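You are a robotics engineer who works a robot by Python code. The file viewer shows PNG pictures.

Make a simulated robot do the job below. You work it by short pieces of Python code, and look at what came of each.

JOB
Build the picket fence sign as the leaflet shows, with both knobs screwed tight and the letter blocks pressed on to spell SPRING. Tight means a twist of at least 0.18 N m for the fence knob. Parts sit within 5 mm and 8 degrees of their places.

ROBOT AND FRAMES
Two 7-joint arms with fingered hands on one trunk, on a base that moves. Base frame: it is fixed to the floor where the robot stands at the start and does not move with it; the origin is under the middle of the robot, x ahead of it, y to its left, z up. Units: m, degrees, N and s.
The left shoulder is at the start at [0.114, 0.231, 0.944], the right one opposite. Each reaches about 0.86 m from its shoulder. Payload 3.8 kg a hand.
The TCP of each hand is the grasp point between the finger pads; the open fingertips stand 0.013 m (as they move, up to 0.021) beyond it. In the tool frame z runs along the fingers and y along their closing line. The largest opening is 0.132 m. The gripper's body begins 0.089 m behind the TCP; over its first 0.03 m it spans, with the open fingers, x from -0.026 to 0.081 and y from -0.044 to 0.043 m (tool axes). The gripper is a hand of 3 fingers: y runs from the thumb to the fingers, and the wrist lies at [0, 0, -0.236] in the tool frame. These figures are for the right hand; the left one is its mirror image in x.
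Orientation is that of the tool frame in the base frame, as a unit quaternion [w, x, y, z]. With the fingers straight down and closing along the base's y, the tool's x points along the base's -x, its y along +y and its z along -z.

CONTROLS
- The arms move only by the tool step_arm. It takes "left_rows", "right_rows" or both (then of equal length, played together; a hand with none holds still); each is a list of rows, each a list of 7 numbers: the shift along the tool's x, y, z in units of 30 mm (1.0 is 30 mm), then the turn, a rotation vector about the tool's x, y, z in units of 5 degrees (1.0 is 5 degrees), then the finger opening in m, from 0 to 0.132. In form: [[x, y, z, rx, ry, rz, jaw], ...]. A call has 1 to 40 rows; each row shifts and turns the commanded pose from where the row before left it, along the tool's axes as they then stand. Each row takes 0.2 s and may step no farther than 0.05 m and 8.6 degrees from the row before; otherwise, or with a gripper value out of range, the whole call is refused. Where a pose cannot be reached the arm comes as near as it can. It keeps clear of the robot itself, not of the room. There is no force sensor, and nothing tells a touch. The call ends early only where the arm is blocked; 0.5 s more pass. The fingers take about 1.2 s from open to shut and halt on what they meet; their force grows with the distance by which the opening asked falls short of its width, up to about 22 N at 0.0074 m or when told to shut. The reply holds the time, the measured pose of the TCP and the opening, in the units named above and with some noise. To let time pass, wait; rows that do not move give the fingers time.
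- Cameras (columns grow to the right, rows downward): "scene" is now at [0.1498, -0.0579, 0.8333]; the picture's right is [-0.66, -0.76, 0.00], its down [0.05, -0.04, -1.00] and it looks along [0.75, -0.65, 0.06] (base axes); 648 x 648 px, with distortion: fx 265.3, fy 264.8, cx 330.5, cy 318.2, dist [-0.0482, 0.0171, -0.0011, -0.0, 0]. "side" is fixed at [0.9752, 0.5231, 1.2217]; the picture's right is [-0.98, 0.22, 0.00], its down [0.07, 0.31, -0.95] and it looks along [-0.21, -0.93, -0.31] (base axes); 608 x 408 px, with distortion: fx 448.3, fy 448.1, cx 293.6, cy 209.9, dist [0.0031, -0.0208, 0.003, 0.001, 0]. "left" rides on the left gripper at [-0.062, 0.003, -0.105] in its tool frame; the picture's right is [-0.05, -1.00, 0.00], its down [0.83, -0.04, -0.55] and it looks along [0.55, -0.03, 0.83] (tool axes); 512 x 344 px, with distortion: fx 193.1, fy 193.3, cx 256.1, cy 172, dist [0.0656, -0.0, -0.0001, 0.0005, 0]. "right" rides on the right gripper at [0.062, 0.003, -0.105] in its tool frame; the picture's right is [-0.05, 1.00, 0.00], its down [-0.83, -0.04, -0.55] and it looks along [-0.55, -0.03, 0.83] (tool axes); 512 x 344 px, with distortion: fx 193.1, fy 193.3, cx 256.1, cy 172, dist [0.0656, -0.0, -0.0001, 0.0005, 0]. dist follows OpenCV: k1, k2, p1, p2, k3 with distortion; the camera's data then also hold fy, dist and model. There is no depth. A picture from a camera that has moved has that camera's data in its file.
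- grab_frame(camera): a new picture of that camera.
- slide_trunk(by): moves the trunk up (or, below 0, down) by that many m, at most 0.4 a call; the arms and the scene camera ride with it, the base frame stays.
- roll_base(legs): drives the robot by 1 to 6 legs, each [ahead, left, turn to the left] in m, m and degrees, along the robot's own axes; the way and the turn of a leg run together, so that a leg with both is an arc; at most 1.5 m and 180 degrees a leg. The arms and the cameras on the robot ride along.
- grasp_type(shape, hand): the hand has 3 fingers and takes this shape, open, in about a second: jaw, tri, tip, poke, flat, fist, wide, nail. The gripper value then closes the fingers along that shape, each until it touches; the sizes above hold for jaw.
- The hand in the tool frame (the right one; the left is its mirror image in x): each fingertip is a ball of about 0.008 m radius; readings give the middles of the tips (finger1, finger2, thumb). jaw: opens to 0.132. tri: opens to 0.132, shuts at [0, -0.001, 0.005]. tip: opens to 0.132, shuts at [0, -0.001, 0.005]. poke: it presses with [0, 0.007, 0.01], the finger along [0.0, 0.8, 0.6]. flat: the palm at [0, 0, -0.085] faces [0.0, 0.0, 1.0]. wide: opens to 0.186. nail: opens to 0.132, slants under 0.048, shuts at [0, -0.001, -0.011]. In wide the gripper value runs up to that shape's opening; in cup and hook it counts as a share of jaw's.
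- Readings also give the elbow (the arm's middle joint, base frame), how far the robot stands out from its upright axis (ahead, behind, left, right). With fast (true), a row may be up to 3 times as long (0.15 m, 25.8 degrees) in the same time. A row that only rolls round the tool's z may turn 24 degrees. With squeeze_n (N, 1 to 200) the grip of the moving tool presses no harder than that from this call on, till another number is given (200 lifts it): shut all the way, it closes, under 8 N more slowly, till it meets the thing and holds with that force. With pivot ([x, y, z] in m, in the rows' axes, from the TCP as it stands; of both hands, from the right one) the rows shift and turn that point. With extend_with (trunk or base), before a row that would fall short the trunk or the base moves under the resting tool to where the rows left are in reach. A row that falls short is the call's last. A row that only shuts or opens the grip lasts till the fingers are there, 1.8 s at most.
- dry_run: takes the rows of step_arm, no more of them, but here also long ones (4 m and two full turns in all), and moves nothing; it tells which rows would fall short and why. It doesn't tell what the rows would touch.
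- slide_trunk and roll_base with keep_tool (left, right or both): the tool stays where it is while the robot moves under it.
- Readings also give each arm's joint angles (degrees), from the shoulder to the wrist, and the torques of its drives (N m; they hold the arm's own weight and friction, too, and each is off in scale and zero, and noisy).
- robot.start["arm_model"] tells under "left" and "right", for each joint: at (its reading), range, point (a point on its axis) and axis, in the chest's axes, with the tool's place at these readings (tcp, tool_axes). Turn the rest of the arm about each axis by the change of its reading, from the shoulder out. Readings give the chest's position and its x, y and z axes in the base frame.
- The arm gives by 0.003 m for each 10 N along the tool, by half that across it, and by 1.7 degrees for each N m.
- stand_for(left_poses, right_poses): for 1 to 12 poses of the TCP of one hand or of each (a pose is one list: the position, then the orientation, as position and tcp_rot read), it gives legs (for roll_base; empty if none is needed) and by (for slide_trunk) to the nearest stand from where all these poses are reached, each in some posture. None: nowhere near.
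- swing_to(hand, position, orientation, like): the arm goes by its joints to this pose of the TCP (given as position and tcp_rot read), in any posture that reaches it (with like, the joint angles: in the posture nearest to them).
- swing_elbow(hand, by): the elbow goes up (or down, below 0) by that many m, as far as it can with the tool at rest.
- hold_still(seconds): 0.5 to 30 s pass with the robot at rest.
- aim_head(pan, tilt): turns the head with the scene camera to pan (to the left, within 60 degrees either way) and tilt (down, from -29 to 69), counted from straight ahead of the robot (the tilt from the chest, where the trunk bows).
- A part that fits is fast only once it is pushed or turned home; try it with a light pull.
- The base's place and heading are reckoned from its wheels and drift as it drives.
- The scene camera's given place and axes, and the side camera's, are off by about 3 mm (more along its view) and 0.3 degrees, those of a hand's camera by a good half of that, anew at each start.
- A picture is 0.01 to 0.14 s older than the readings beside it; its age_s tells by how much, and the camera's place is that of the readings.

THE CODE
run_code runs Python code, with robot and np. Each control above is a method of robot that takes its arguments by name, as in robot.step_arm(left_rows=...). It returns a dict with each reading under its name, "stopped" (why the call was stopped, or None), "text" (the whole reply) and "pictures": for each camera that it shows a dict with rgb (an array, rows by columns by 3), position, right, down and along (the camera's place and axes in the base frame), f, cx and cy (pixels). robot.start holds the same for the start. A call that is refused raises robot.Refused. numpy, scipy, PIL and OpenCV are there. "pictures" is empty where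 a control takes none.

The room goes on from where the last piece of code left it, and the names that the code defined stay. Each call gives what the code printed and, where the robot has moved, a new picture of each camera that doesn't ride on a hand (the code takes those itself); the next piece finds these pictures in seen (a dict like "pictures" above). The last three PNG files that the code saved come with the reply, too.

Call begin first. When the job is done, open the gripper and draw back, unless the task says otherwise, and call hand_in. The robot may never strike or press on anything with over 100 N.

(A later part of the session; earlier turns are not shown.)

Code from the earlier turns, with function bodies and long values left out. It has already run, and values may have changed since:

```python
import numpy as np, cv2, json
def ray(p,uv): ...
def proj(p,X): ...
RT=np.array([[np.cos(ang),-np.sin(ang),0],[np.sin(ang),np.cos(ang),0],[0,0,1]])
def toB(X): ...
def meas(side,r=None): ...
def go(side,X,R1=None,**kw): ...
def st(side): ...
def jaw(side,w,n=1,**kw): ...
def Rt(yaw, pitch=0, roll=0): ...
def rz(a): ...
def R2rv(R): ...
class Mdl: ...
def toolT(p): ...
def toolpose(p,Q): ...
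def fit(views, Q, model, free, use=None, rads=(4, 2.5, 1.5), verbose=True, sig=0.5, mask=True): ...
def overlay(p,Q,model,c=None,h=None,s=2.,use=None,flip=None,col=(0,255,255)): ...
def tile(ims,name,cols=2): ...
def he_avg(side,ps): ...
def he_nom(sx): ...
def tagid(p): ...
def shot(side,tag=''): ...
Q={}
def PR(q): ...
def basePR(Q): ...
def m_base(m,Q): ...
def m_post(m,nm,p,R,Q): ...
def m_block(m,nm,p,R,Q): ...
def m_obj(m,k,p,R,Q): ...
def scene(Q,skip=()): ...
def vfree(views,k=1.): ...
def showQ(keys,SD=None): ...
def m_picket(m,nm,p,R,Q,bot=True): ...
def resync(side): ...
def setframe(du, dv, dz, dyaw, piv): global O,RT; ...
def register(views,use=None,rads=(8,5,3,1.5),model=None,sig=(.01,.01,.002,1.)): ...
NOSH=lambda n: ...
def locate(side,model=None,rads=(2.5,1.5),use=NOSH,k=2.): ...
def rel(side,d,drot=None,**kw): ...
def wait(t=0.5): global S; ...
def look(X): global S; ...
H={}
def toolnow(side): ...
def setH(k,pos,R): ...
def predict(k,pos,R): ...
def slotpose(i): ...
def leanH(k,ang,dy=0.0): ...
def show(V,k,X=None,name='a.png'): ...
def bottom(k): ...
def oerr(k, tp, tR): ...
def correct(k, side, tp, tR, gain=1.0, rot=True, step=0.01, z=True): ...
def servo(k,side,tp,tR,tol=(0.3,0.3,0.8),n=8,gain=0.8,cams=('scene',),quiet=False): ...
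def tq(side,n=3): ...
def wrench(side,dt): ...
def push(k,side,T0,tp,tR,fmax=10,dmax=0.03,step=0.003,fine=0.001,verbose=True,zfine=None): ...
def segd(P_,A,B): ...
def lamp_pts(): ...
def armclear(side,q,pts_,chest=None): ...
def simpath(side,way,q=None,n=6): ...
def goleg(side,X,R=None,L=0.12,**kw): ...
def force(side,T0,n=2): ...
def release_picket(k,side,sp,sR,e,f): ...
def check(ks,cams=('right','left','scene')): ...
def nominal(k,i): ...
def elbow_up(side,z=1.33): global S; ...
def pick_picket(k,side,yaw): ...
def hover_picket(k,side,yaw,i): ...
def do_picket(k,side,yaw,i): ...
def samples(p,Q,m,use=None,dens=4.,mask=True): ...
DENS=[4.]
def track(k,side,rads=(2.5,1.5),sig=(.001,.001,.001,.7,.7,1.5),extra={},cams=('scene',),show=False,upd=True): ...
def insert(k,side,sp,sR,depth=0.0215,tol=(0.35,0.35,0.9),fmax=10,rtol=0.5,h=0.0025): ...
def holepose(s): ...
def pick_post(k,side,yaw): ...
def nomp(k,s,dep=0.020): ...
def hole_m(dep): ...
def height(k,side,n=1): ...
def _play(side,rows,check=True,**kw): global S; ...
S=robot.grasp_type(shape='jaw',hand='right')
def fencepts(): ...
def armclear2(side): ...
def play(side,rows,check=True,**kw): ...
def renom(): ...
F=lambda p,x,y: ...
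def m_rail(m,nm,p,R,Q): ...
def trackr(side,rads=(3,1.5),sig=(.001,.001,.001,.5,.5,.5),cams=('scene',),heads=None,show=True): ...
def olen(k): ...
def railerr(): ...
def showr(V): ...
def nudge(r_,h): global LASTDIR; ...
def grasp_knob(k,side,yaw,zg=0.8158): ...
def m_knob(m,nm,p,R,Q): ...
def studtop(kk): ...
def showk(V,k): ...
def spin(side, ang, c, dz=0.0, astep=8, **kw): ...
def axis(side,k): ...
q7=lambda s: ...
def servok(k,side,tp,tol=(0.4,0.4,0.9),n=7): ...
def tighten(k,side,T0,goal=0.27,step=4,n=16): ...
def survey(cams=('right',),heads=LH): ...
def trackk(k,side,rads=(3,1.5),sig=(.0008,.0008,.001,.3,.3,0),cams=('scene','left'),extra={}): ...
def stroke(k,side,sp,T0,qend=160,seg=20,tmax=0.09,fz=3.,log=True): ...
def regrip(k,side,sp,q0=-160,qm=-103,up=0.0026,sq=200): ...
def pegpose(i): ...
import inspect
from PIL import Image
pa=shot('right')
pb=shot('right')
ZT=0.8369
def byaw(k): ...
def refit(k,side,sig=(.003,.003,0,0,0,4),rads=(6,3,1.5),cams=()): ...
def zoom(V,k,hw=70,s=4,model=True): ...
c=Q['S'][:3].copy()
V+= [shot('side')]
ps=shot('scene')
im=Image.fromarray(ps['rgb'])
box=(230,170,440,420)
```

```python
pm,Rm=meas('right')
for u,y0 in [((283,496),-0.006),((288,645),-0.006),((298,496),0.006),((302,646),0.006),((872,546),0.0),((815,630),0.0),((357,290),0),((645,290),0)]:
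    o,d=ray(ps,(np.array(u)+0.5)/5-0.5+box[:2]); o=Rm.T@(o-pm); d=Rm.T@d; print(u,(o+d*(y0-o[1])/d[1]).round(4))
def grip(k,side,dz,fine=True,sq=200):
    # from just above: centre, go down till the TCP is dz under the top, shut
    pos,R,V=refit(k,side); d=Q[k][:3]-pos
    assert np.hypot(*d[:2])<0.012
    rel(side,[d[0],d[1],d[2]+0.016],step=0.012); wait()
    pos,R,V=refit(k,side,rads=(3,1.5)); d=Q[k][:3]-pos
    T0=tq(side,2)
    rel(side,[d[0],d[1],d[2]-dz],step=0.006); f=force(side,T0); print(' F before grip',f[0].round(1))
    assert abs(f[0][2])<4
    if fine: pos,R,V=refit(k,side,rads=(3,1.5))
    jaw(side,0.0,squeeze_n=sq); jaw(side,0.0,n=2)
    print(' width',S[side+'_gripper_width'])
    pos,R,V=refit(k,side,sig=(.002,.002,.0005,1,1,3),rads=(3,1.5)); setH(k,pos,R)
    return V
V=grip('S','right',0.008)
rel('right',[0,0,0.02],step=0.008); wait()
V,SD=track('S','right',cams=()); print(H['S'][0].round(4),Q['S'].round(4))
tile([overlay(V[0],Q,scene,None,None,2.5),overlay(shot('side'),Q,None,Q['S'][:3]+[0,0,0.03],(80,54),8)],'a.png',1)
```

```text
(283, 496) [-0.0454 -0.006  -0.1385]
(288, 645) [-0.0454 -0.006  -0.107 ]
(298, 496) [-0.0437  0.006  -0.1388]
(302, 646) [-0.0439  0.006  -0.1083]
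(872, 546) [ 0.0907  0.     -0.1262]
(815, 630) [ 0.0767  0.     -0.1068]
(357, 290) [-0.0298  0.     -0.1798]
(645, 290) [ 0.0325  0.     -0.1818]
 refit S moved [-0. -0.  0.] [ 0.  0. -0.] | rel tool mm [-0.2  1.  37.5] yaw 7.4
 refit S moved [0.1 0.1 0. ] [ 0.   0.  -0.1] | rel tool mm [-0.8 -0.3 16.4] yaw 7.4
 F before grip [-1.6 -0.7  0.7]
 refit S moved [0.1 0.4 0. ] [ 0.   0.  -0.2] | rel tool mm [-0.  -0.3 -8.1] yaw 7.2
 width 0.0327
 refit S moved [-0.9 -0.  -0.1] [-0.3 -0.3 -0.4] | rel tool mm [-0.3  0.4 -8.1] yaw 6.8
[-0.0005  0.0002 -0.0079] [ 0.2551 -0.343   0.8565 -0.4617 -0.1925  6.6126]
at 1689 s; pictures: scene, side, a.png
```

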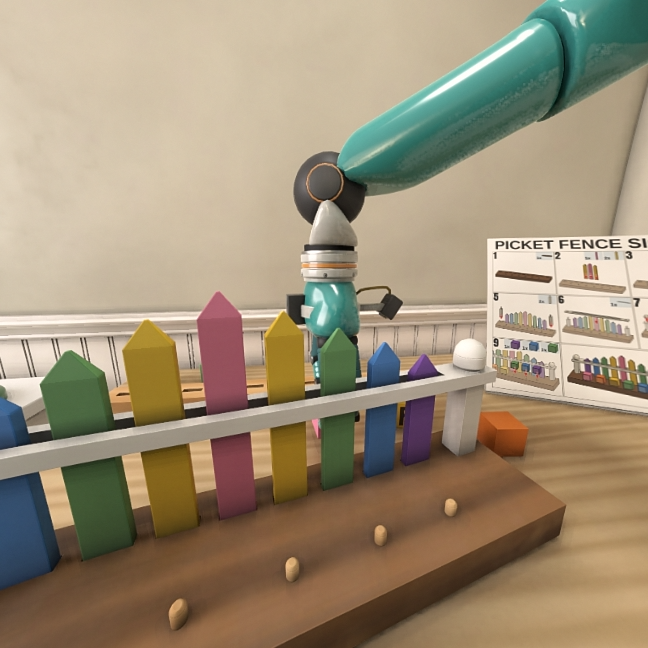

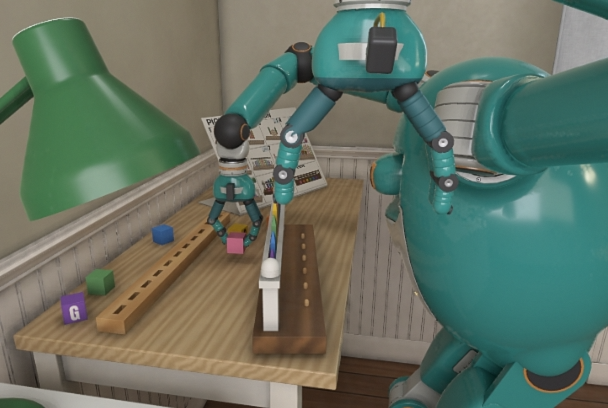

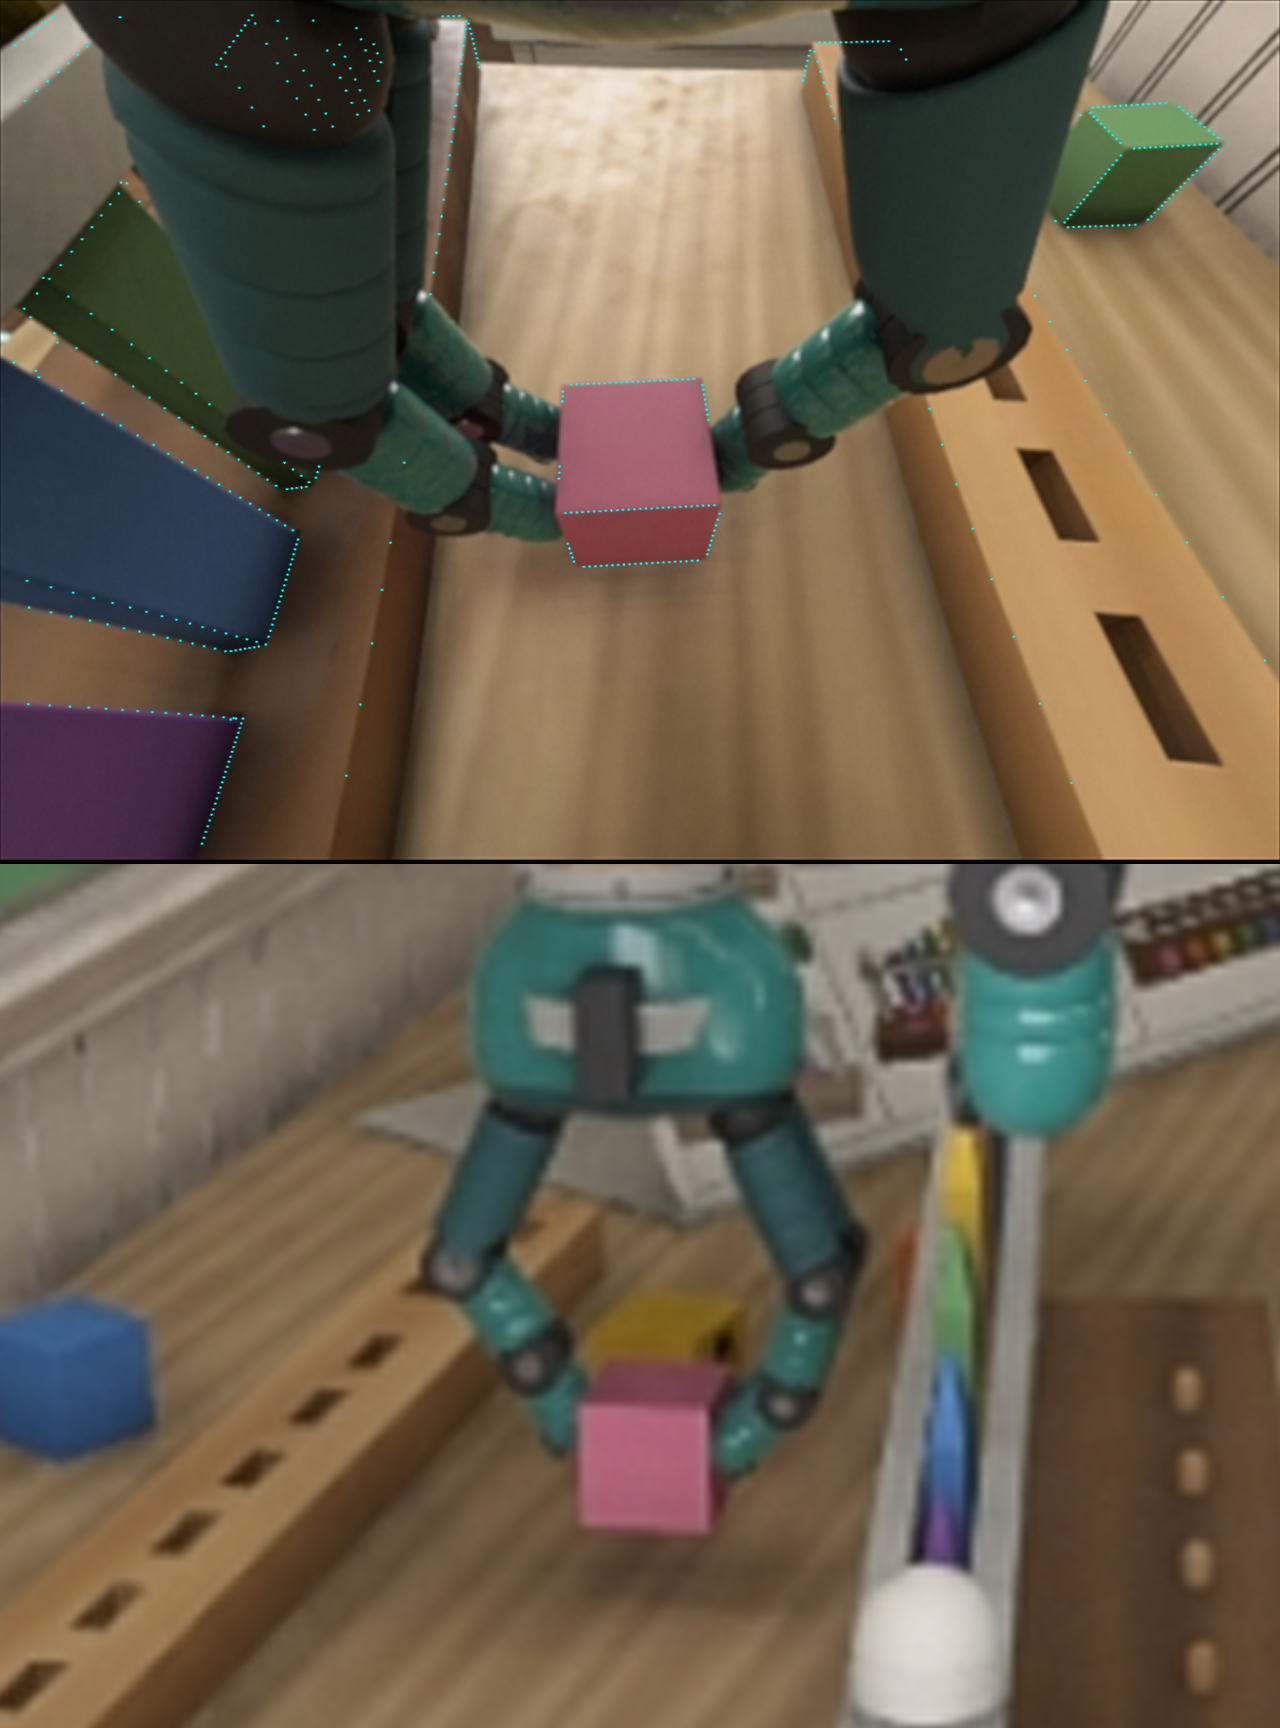

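```python
def carry(k,side,b,Rk,**kw):
    # move so that the held block's bottom centre is at b with axes Rk (by the in-hand pose H)
    Rtool=Rk@H[k][1].T; ptop=np.array(b,float)+Rk[:,2]*olen(k)
    goleg(side,ptop-Rtool@H[k][0],RT@Rtool,**kw)
def setdown(k,side,xy,yaw,up=0.045,w=0.056):
    b=np.array([xy[0],xy[1],0.8015]); Rk=rz(yaw)
    carry(k,side,b+[0,0,0.008],Rk,step=0.015); wait()
    track(k,side,cams=()); e=oerr(k,b,Rk); print(' over',e[0].round(1),e[1].round(1))
    T0=tq(side,2); rel(side,[0,0,-e[0][2]/1000+0.001],step=0.003)
    for i in range(8):
        f=force(side,T0)
        if -f[0][2]>2.0: break
        rel(side,[0,0,-0.0008])
    print(' down',i,f[0].round(1))
    track(k,side,cams=())
    jaw(side,0.042,n=2); jaw(side,w,n=2); rel(side,[0,0,up],step=0.012); wait()
    Q[k][2]=ZT; y=byaw(k); Q[k][3:]=[0,0,y]
    return refit(k,side,rads=(4,2,1.5))[2]
carry('S','right',[0.292,-0.25,0.825],rz(10.9))
V=setdown('S','right',(0.292,-0.25),10.9); print(Q['S'])
# on to R
c=Q['R'][:3].copy()
goleg('right',[c[0],c[1],0.885],Rt(byaw('R')+90)); wait()
pos,R,V2=refit('R','right'); st('right')
tile([overlay(V[0],Q,scene,None,None,2),overlay(V2[0],Q,scene,None,None,2)],'a.png',1)
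```

```text
over [-0.3 -1.6  8.9] [-0.1 -0.4  0.1]
 down 4 [-1.8 -0.2 -3.6]
 refit S moved [-0.1 -0.6  0. ] [0. 0. 0.] | rel tool mm [ 1.2  0.5 33.9] yaw 11.0
[ 0.2915 -0.2513  0.8369  0.      0.     10.9683]
 refit R moved [-0.   0.4  0. ] [0.  0.  0.2] | rel tool mm [ 0.  -0.9 46.6] yaw -8.4
right T [ 0.2836 -0.4478  0.8832] err mm [-1.6  0.9 -1.8] deg [-0.09  0.07 -0.17] w 0.0553 q [121.5, 59.8, -107.8, 100.3, 106.1, -65.3, -111.7] elb [ 0.12 -0.67  1.23]
at 1705 s; pictures: scene, side, a.png
```

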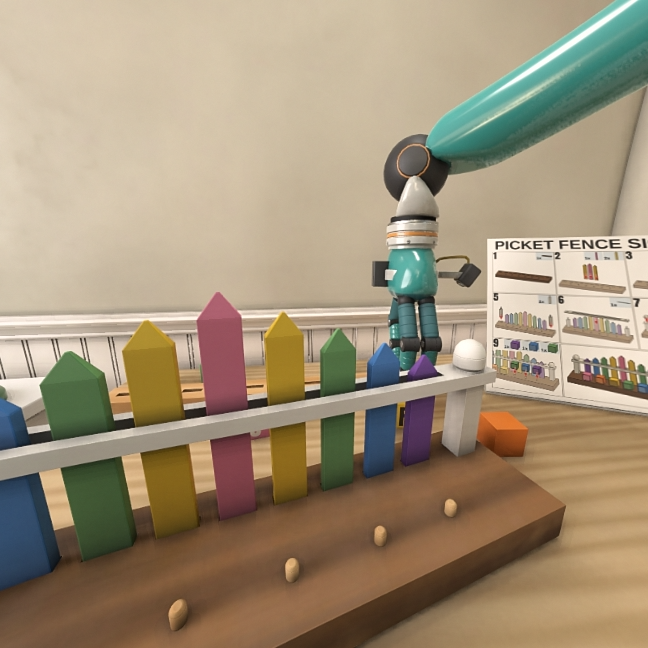

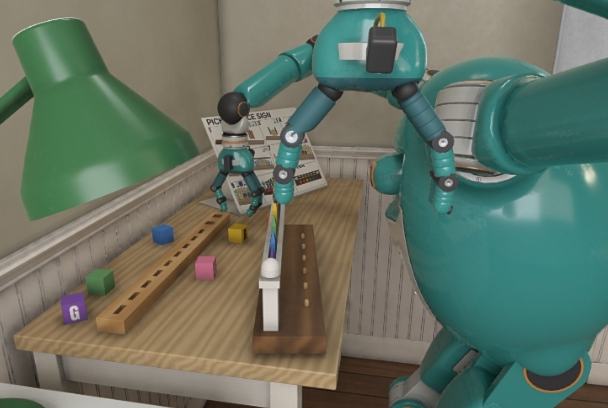

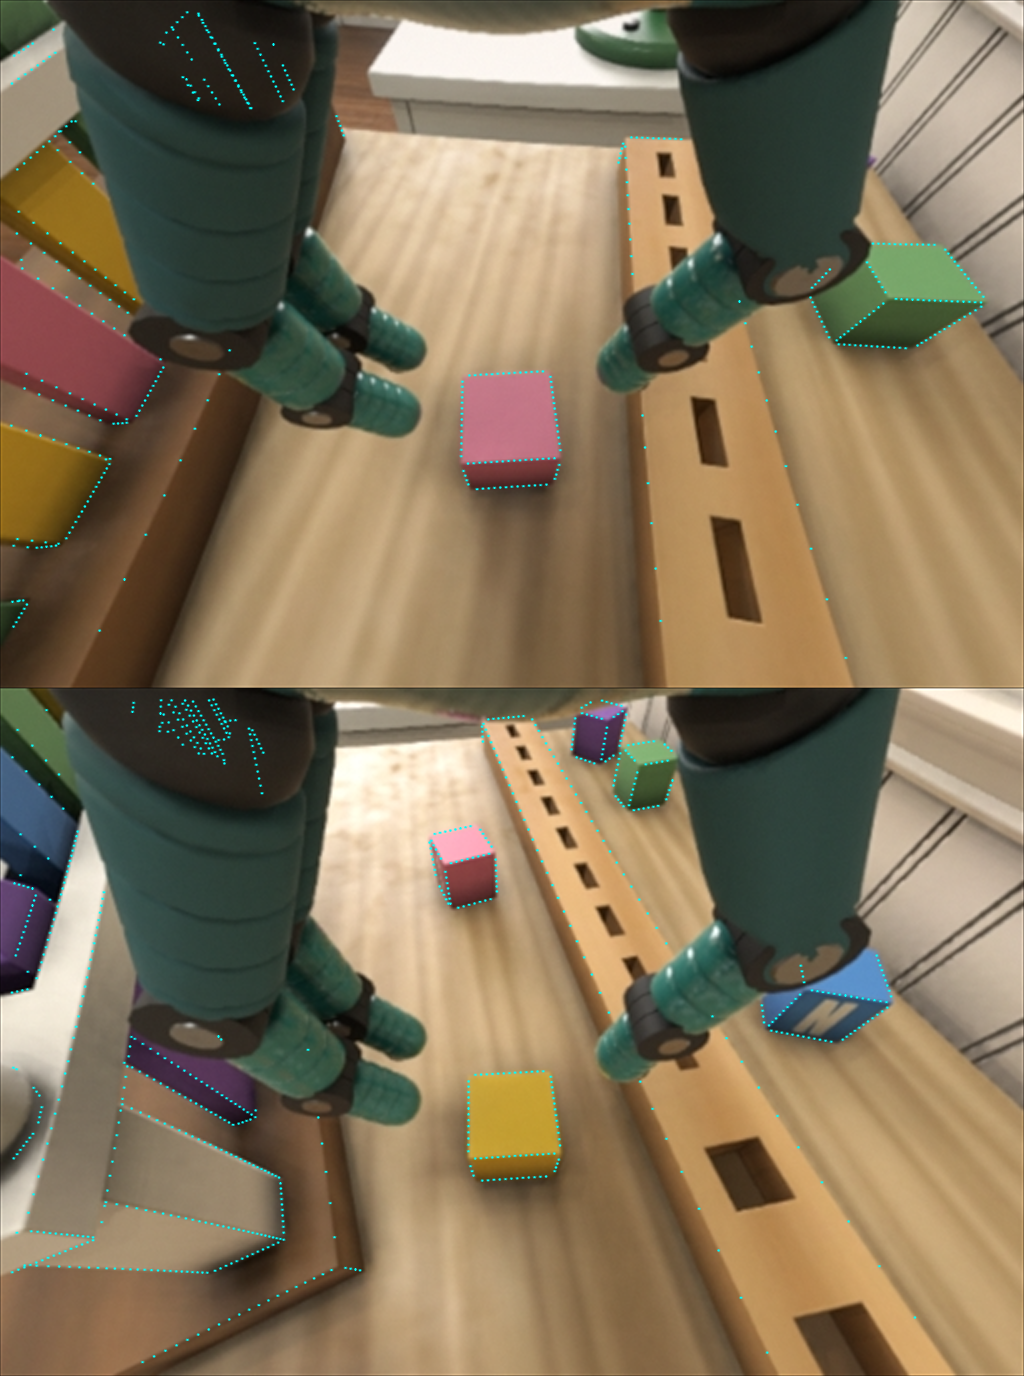

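```python
V=grip('R','right',0.008,fine=False)
rel('right',[0,0,0.07],step=0.012)
goleg('right',[0.27,-0.555,0.90]); 
carry('R','right',[0.15,-0.63,0.87],rz(10.9)); st('right')
look([0.15,-0.63,0.85])
V=setdown('R','right',(0.15,-0.63),10.9); print(Q['R'])
c=Q['R'][:3].copy()
rel('right',[0,0,0.012])
go('right',[c[0],c[1],0.885],Rt(byaw('R'))); wait(); st('right')
pos,R,V=refit('R','right',cams=('scene',))
tile([overlay(V[0],Q,scene,None,None,2),overlay(V[1],Q,scene,Q['R'][:3]+[0,0,0.03],(100,80),5)],'a.png',1)
```

```text
refit R moved [-0.  0.  0.] [0. 0. 0.] | rel tool mm [ 0.  -0.9 46.6] yaw -8.4
 refit R moved [0.  0.1 0. ] [0. 0. 0.] | rel tool mm [-0.2  0.7 17.2] yaw -8.3
 F before grip [-1.1 -0.7  0.2]
 width 0.0323
 refit R moved [-0.6  0.5 -0.5] [-0.6 -0.9 -0.7] | rel tool mm [-0.1  0.6 -7.4] yaw -9.0
right T [ 0.1528 -0.6309  0.8983] err mm [ 2.4 -0.9  0.3] deg [-0.07 -0.24 -0.27] w 0.0321 q [118.5, 101.5, -108.7, 127.8, 97.3, -70.6, -143.7] elb [-0.06 -0.82  1.23]
 over [ 1.2 -0.3  9.3] [-0.5  0.2 -0.8]
 down 2 [-1.5 -0.3 -2.7]
 refit R moved [-0.  -0.1  0. ] [ 0.   0.  -0.2] | rel tool mm [-0.7 -0.6 36.1] yaw 10.1
[ 0.151  -0.6298  0.8369  0.      0.     10.1356]
right T [ 0.1513 -0.6311  0.8849] err mm [ 0.3 -1.3 -0.1] deg [0.22 0.06 0.42] w 0.0555 q [117.4, 101.8, -109.7, 129.1, 94.5, -68.2, -51.8] elb [-0.06 -0.82  1.23]
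 refit R moved [ 0.1 -0.   0. ] [0.  0.  0.4] | rel tool mm [-0.9  0.4 48.3] yaw 10.5
at 1732 s; pictures: scene, side, a.png
```

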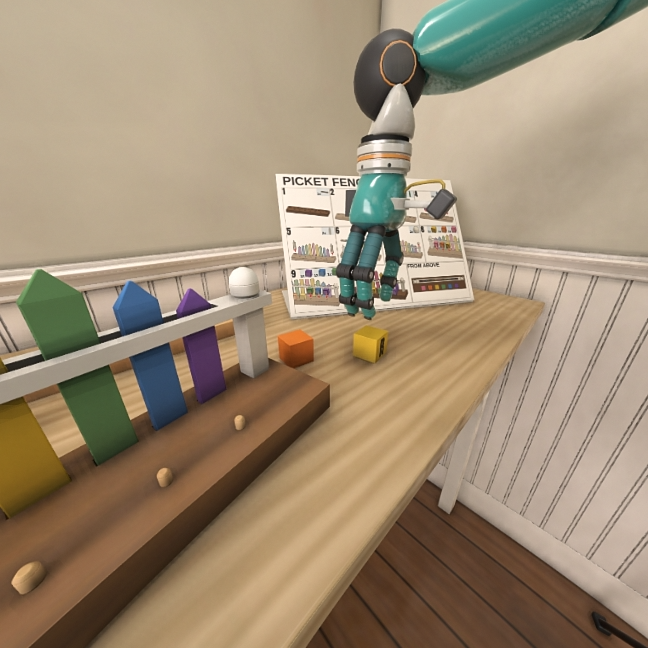

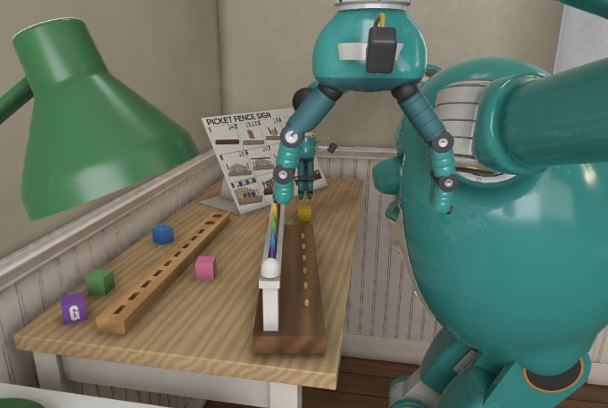

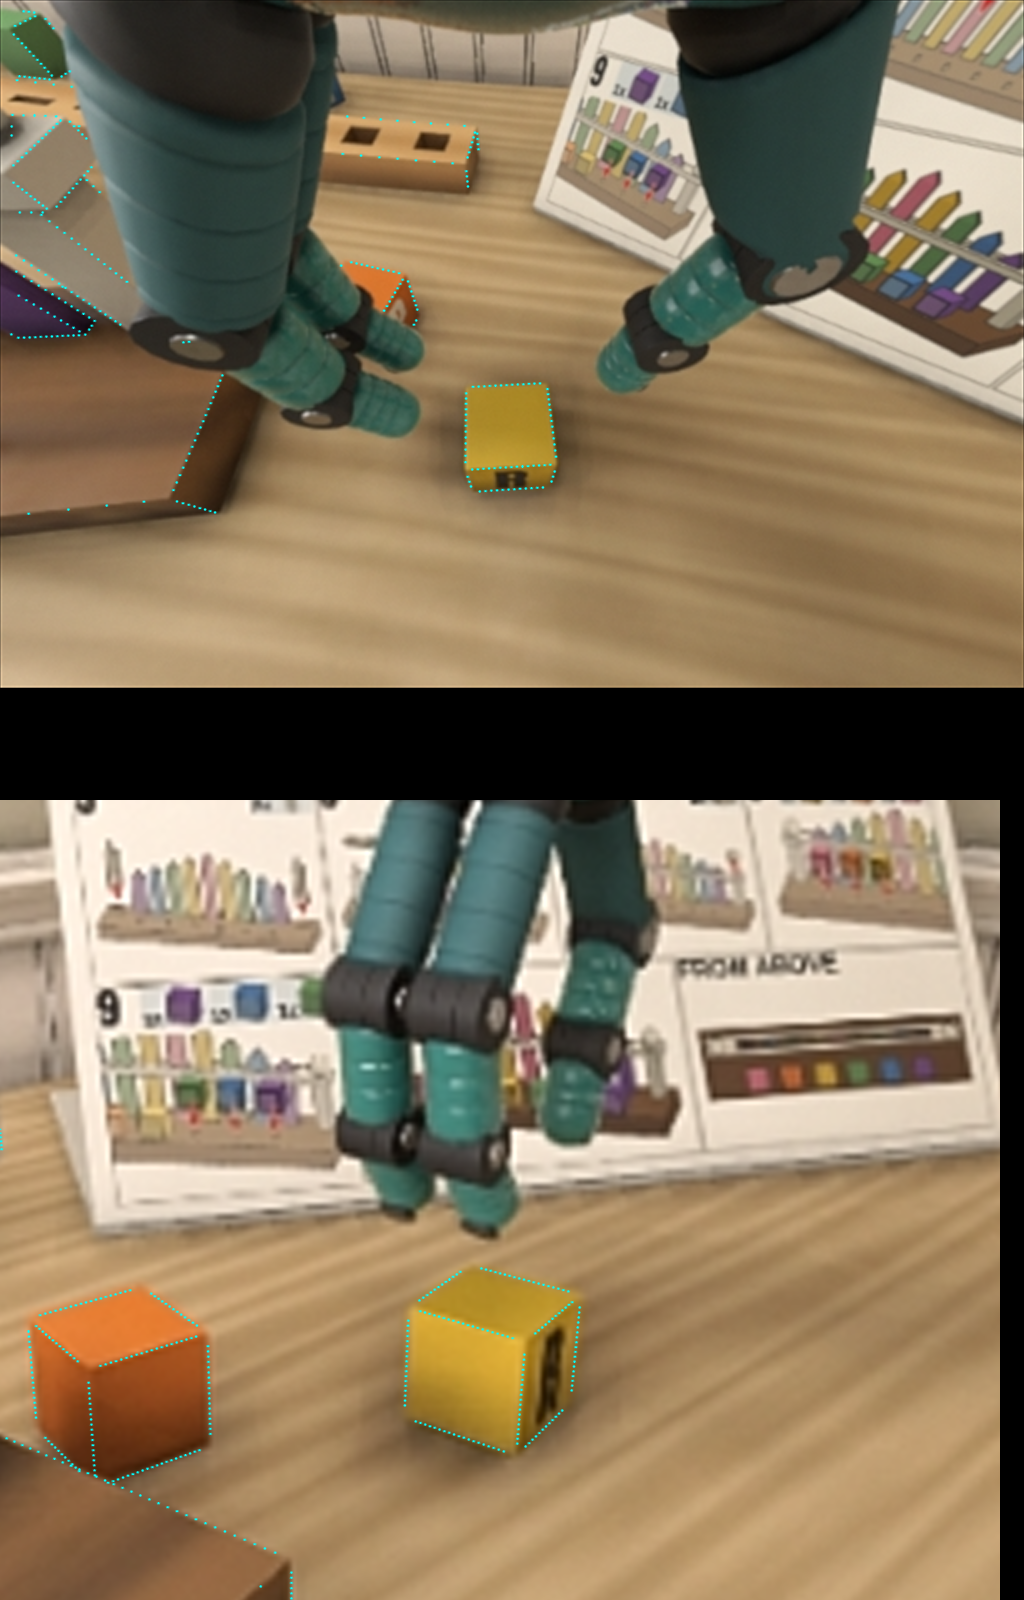

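```python
V=grip('R','right',0.005,fine=False)
rel('right',[0,0,0.03],step=0.01); wait(); track('R','right'); print(H['R'][0].round(4), R2rv(H['R'][1]@np.diag([-1,1,-1])).round(2))
goleg('right',[0.15,-0.60,1.0]); goleg('right',[0.16,-0.52,1.12]); goleg('right',[0.14,-0.40,1.14]); wait(); st('right')
look([0.14,-0.40,1.02])
V,SD=track('R','right',upd=False)
tile([overlay(V[1],Q,None,Q['R'][:3]-[0,0,0.01],(80,70),7),overlay(V[1],Q,scene,Q['R'][:3]-[0,0,0.01],(80,70),7)],'a.png',1)
```

```text
refit R moved [0. 0. 0.] [ 0.   0.  -0.1] | rel tool mm [-0.9  0.4 48.3] yaw 10.3
 refit R moved [0.1 0.2 0. ] [0. 0. 0.] | rel tool mm [ 0.4 -0.4 15.4] yaw 10.4
 F before grip [-1.5 -0.7  0.6]
 width 0.0323
 refit R moved [-0.3  0.1  0.4] [-0.3 -0.7 -0.5] | rel tool mm [ 0.8  0.6 -5.9] yaw 9.9
[ 0.001   0.0006 -0.0063] [ 0.77 -0.49  0.87]
right T [ 0.1381 -0.4004  1.1394] err mm [-1.9 -0.4 -0.6] deg [ 0.11  0.03 -0.26] w 0.0321 q [146.7, 68.2, -88.0, 114.1, 130.0, -91.8, -23.3] elb [ 0.05 -0.68  1.35]
at 1748 s; pictures: scene, side, a.png
```

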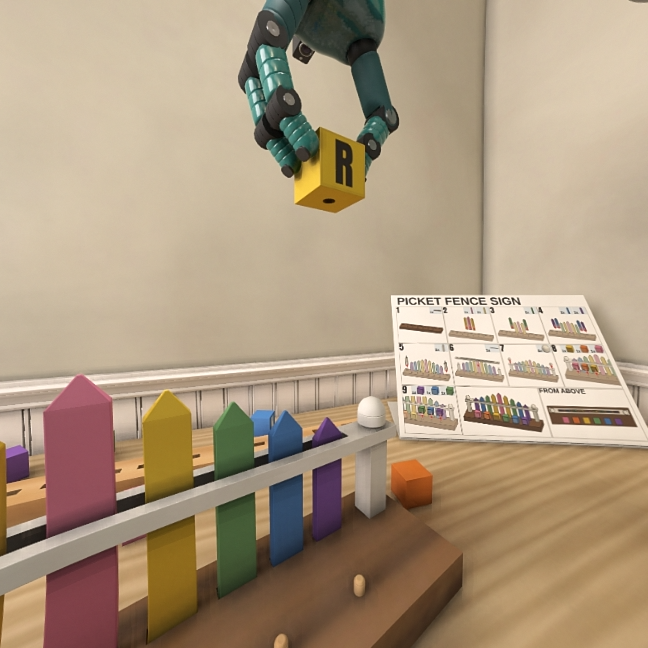

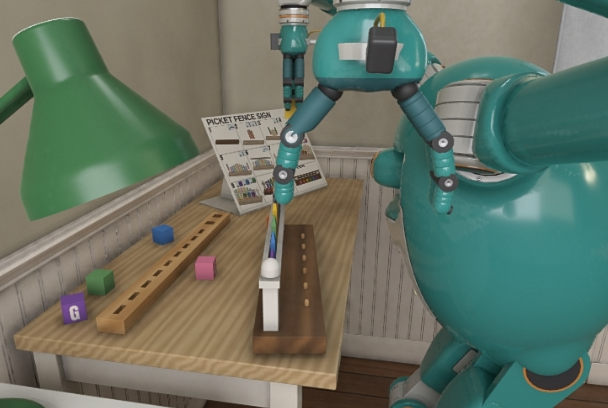

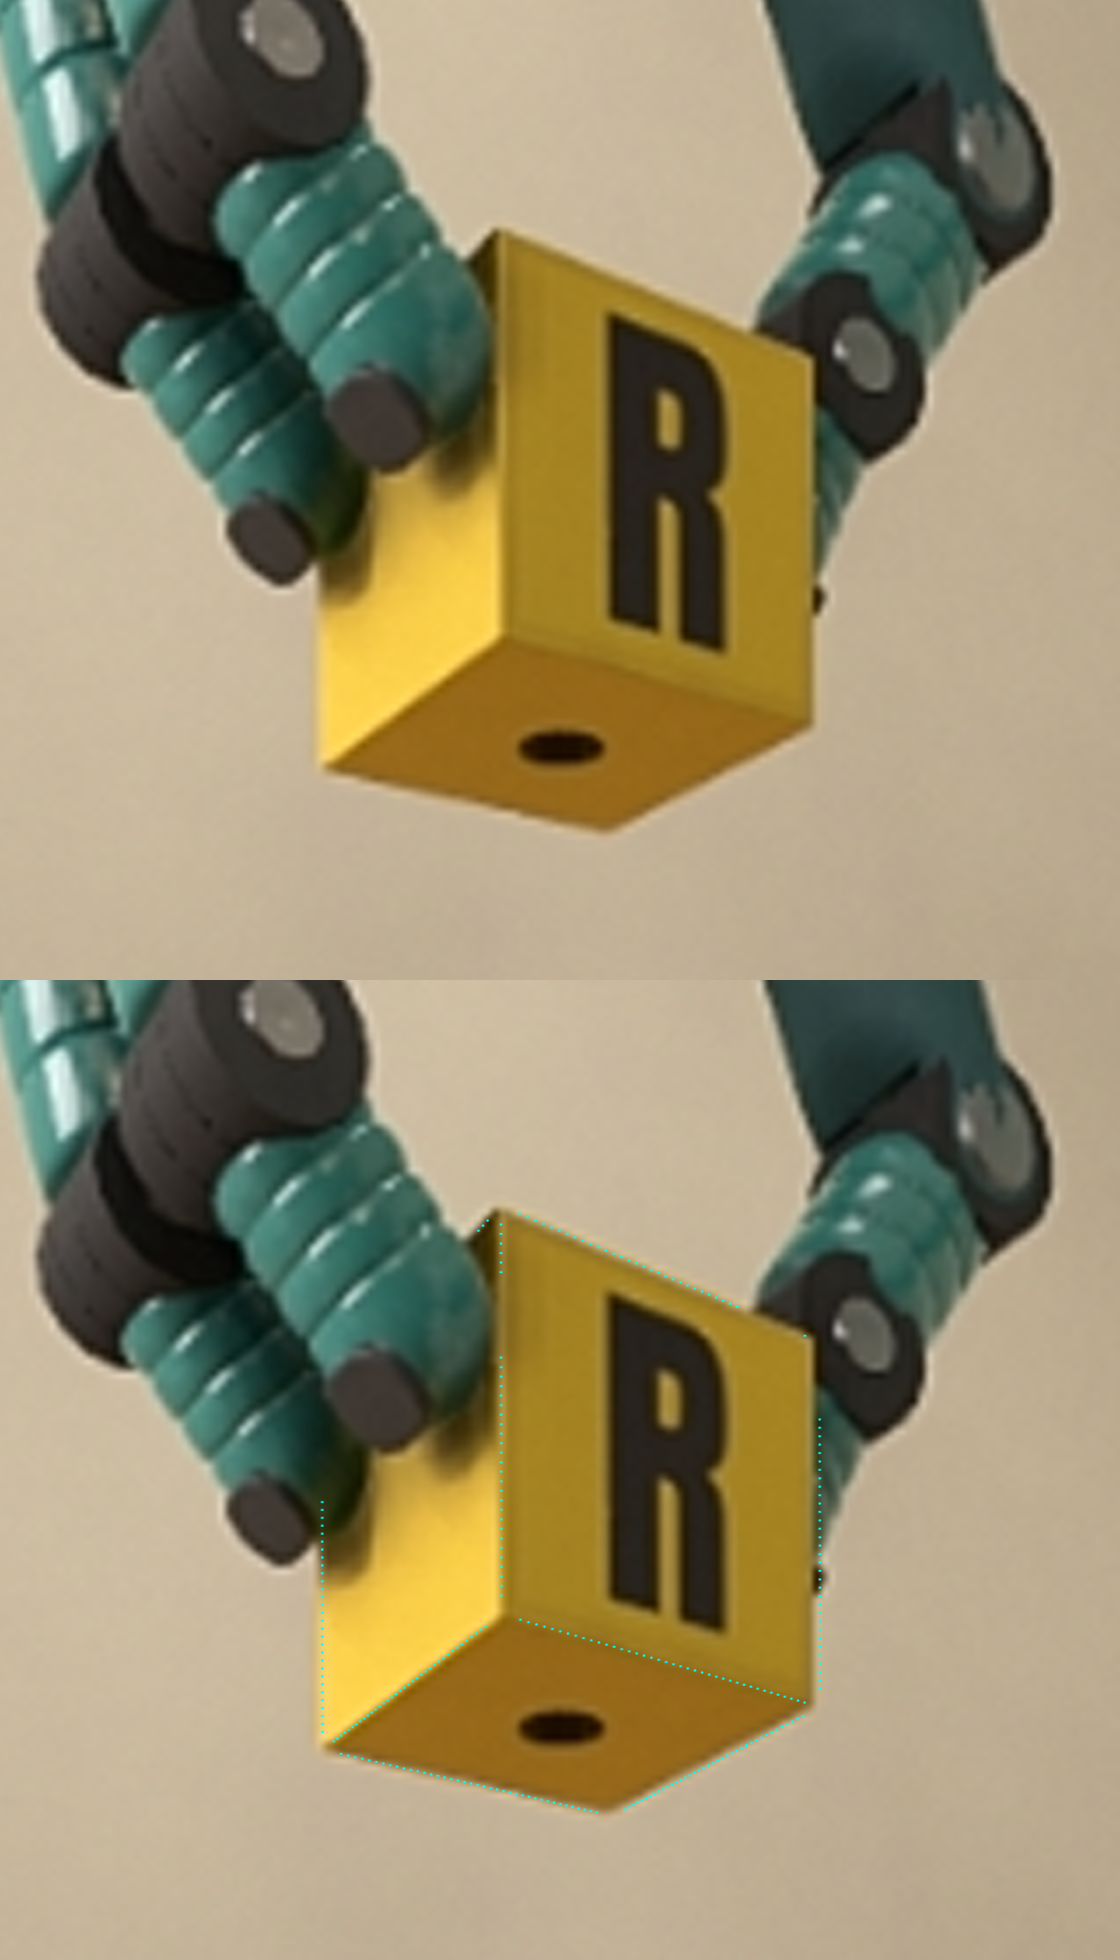

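```python
bp,bR=basePR(Q)
def ab(a,b,z): X=bp+bR@[a,b,0]; X[2]=z; return X
look(ab(-0.056,0.03,0.86))
goleg('right',ab(-0.075,-0.17,1.10),Rt(10.9)); goleg('right',ab(-0.07,-0.17,0.92)); st('right')
goleg('right',ab(-0.064,-0.08,0.905),step=0.02); st('right')
p1=shot('side')
goleg('right',ab(-0.062,0.03,0.895),step=0.02); wait(); st('right')
V,SD=track('R','right'); tp,tR=pegpose(2); print(oerr('R',tp,tR))
p2=shot('side')
tile([overlay(V[0],Q,scene,None,None,2),overlay(V[1],Q,scene,Q['R'][:3]-[0,0,0.03],(128,100),4),overlay(p2,Q,None,Q['R'][:3]+[0,0,0.08],(100,100),4),overlay(p1,Q,None,Q['R'][:3]+[0,0,0.08],(100,100),4)],'a.png',2)
```

```text
right T [ 0.1067 -0.4378  0.9202] err mm [-2.  -0.3  0.2] deg [ 0.29 -0.15  0.24] w 0.0319 q [125.9, 71.3, -100.9, 139.3, 98.7, -68.0, -10.5] elb [ 0.08 -0.72  1.27]
right T [ 0.0975 -0.3496  0.9045] err mm [-0.1 -1.5 -0.5] deg [ 0.   -0.    0.24] w 0.0311 q [125.4, 51.6, -98.5, 132.6, 97.3, -65.6, 3.0] elb [ 0.13 -0.62  1.26]
right T [ 0.0767 -0.2417  0.8932] err mm [-2.  -2.  -1.8] deg [ 0.14 -0.08  0.24] w 0.0311 q [128.0, 30.9, -95.0, 120.0, 99.9, -65.3, 11.6] elb [ 0.15 -0.51  1.25]
(array([-7.8697, -1.7788, 32.2958]), array([-0.5033,  1.0407, -0.3652]))
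at 1757 s; pictures: scene, side
```

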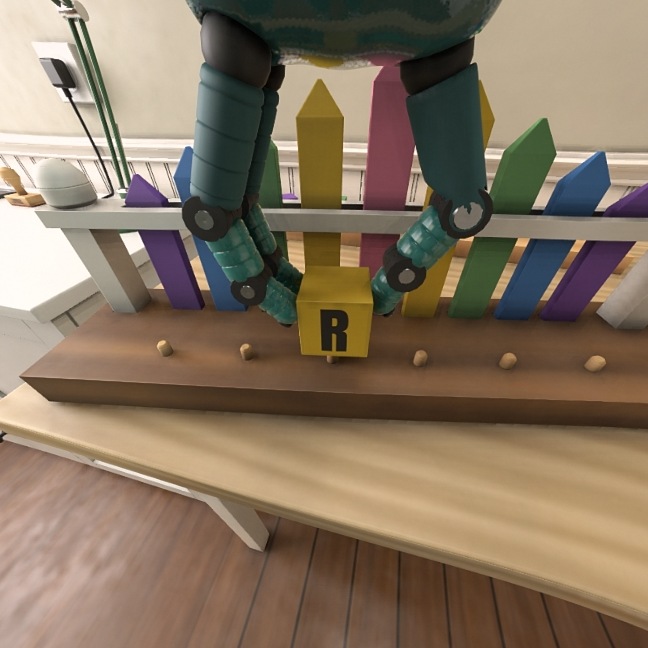

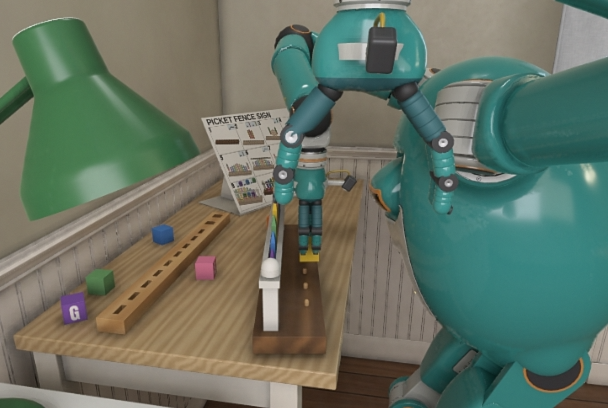

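```python
V,SD=track('R','right',cams=('scene','left')); print(oerr('R',tp,tR),SD['R'])
tile([overlay(V[0],Q,scene,None,None,2),overlay(V[2],Q,scene,None,None,2)],'a.png',1)
tile([overlay(V[1],Q,scene,Q['R'][:3]-[0,0,0.03],(128,100),4)],'b.png',1)
tile([overlay(shot('side'),Q,None,Q['R'][:3]+[0,0,0.08],(100,100),4)],'c.png',1)
```

```text
(array([-7.8788, -1.7679, 32.2839]), array([-0.4916,  1.0782, -0.3512])) [0.0001 0.     0.0001 0.1498 0.0859 0.1509]
at 1757 s; pictures: a.png, b.png, c.png
```

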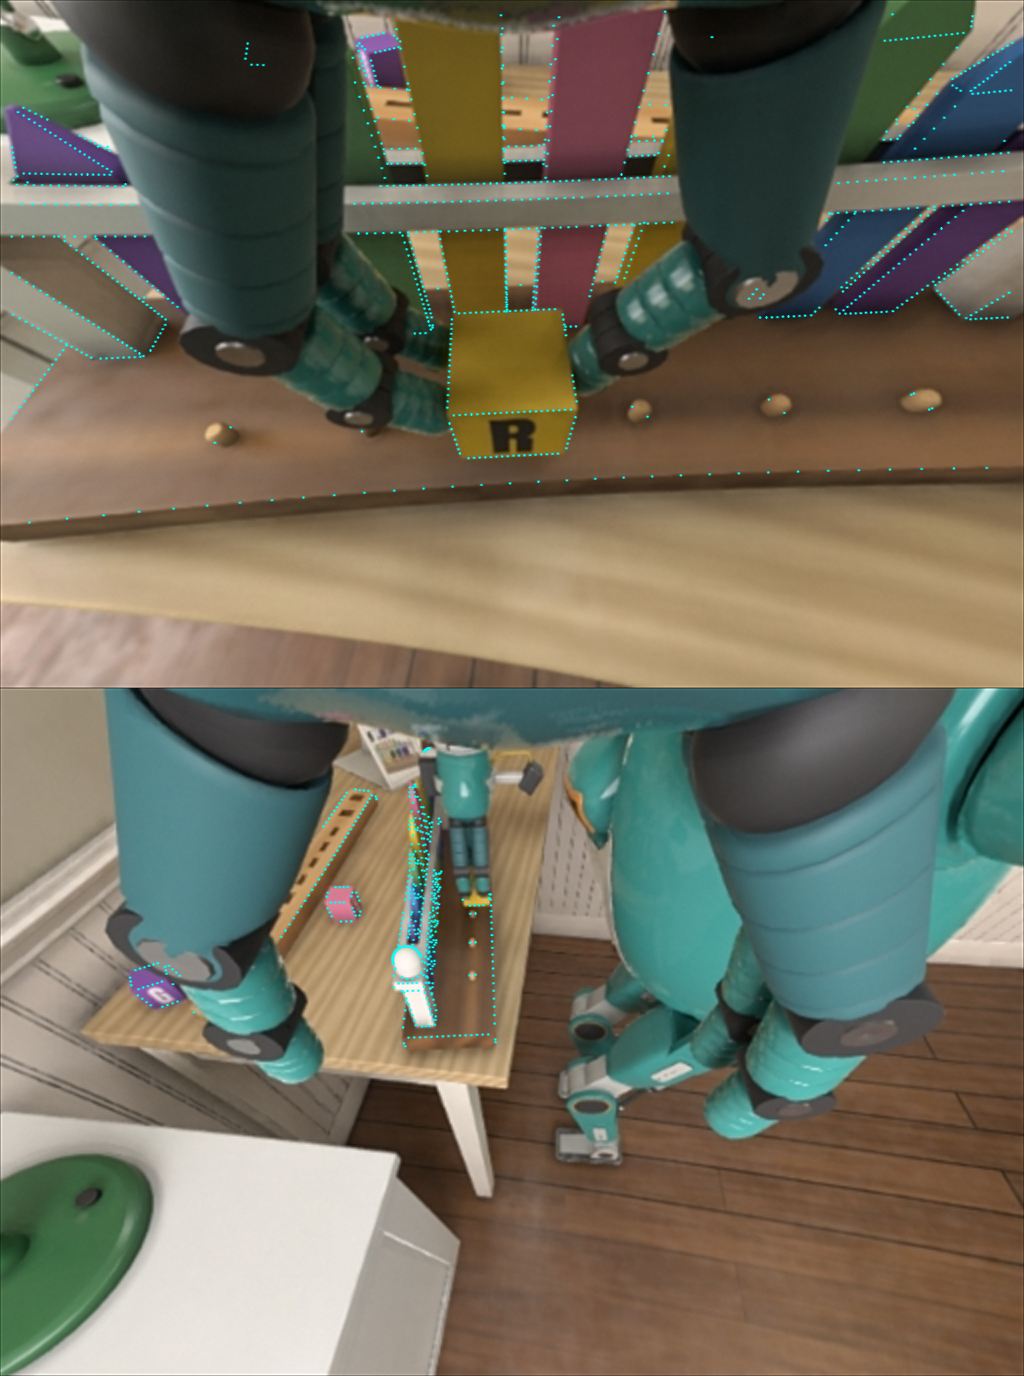

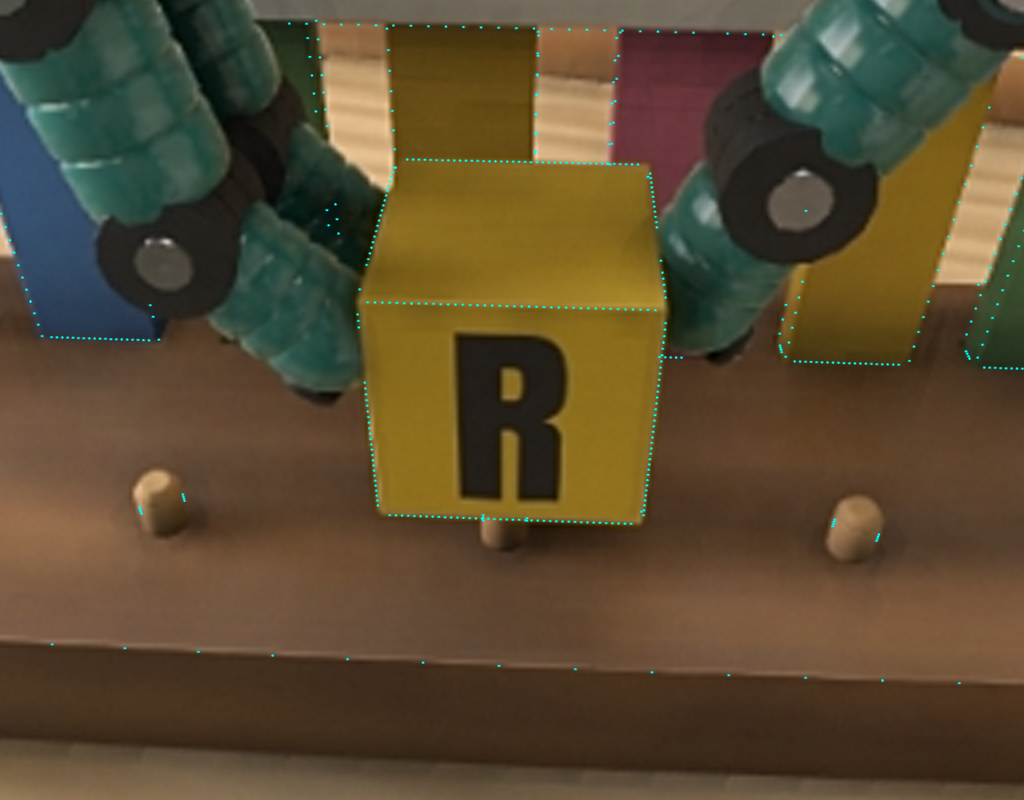

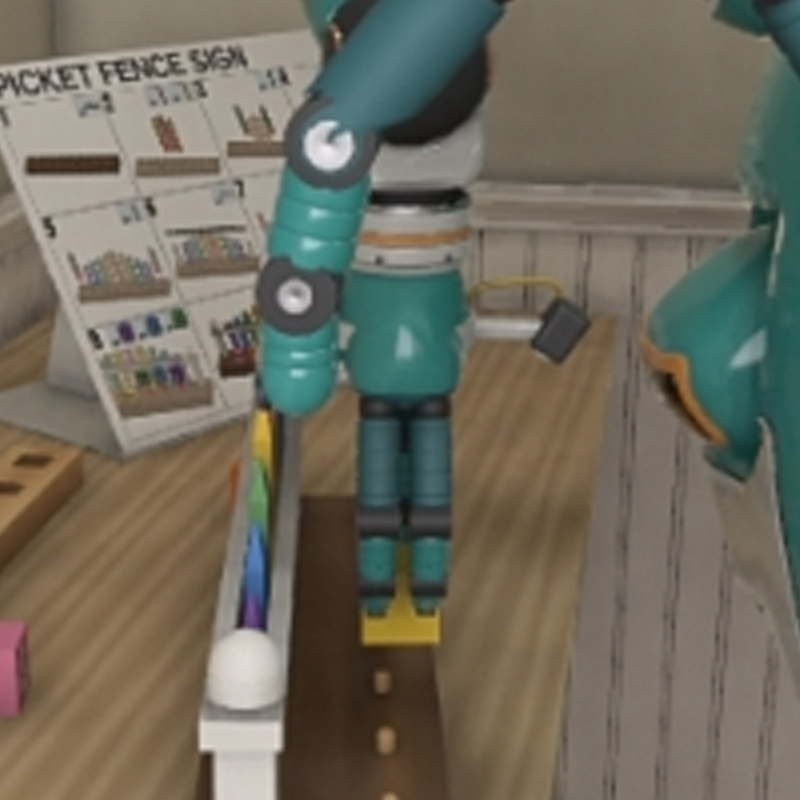

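```python
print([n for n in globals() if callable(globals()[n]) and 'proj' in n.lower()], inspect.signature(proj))
def pj(p,X): return np.array(proj(p,np.array([toB(x) for x in np.atleast_2d(X)])))
ps=V[1]; print(ps.keys()); print(pj(ps,pegpose(1)[0]))
```

```text
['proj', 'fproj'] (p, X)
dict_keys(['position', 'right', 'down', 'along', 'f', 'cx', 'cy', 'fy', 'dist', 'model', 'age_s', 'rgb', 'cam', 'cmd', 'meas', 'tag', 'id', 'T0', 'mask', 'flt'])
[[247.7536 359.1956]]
at 1757 s; pictures: none, as the robot has not moved
```

```python
def pegmodel(a=-0.056,h=0.012,r=0.004):
    def mm(Q):
        m=Mdl()
        for i in range(6):
            c=bp+bR@[a,(2.5-i)*0.06,0]; t=np.linspace(0,2*np.pi,13)
            for z,rr in ((0,r),(h,r*0.6)):
                pts=[c+[rr*np.cos(x),rr*np.sin(x),z] for x in t]
                for u,v in zip(pts[:-1],pts[1:]): m.seg('c',u,v,0,0)
        return m
    return mm
DENS[0]=1.
ims=[overlay(ps,Q,pegmodel(),pegpose(i)[0]+[0,0,0.005],(18,18),12) for i in (0,1,3,4,5)]
DENS[0]=4.
tile(ims,'a.png',3)
```

```text
at 1757 s; pictures: a.png
```

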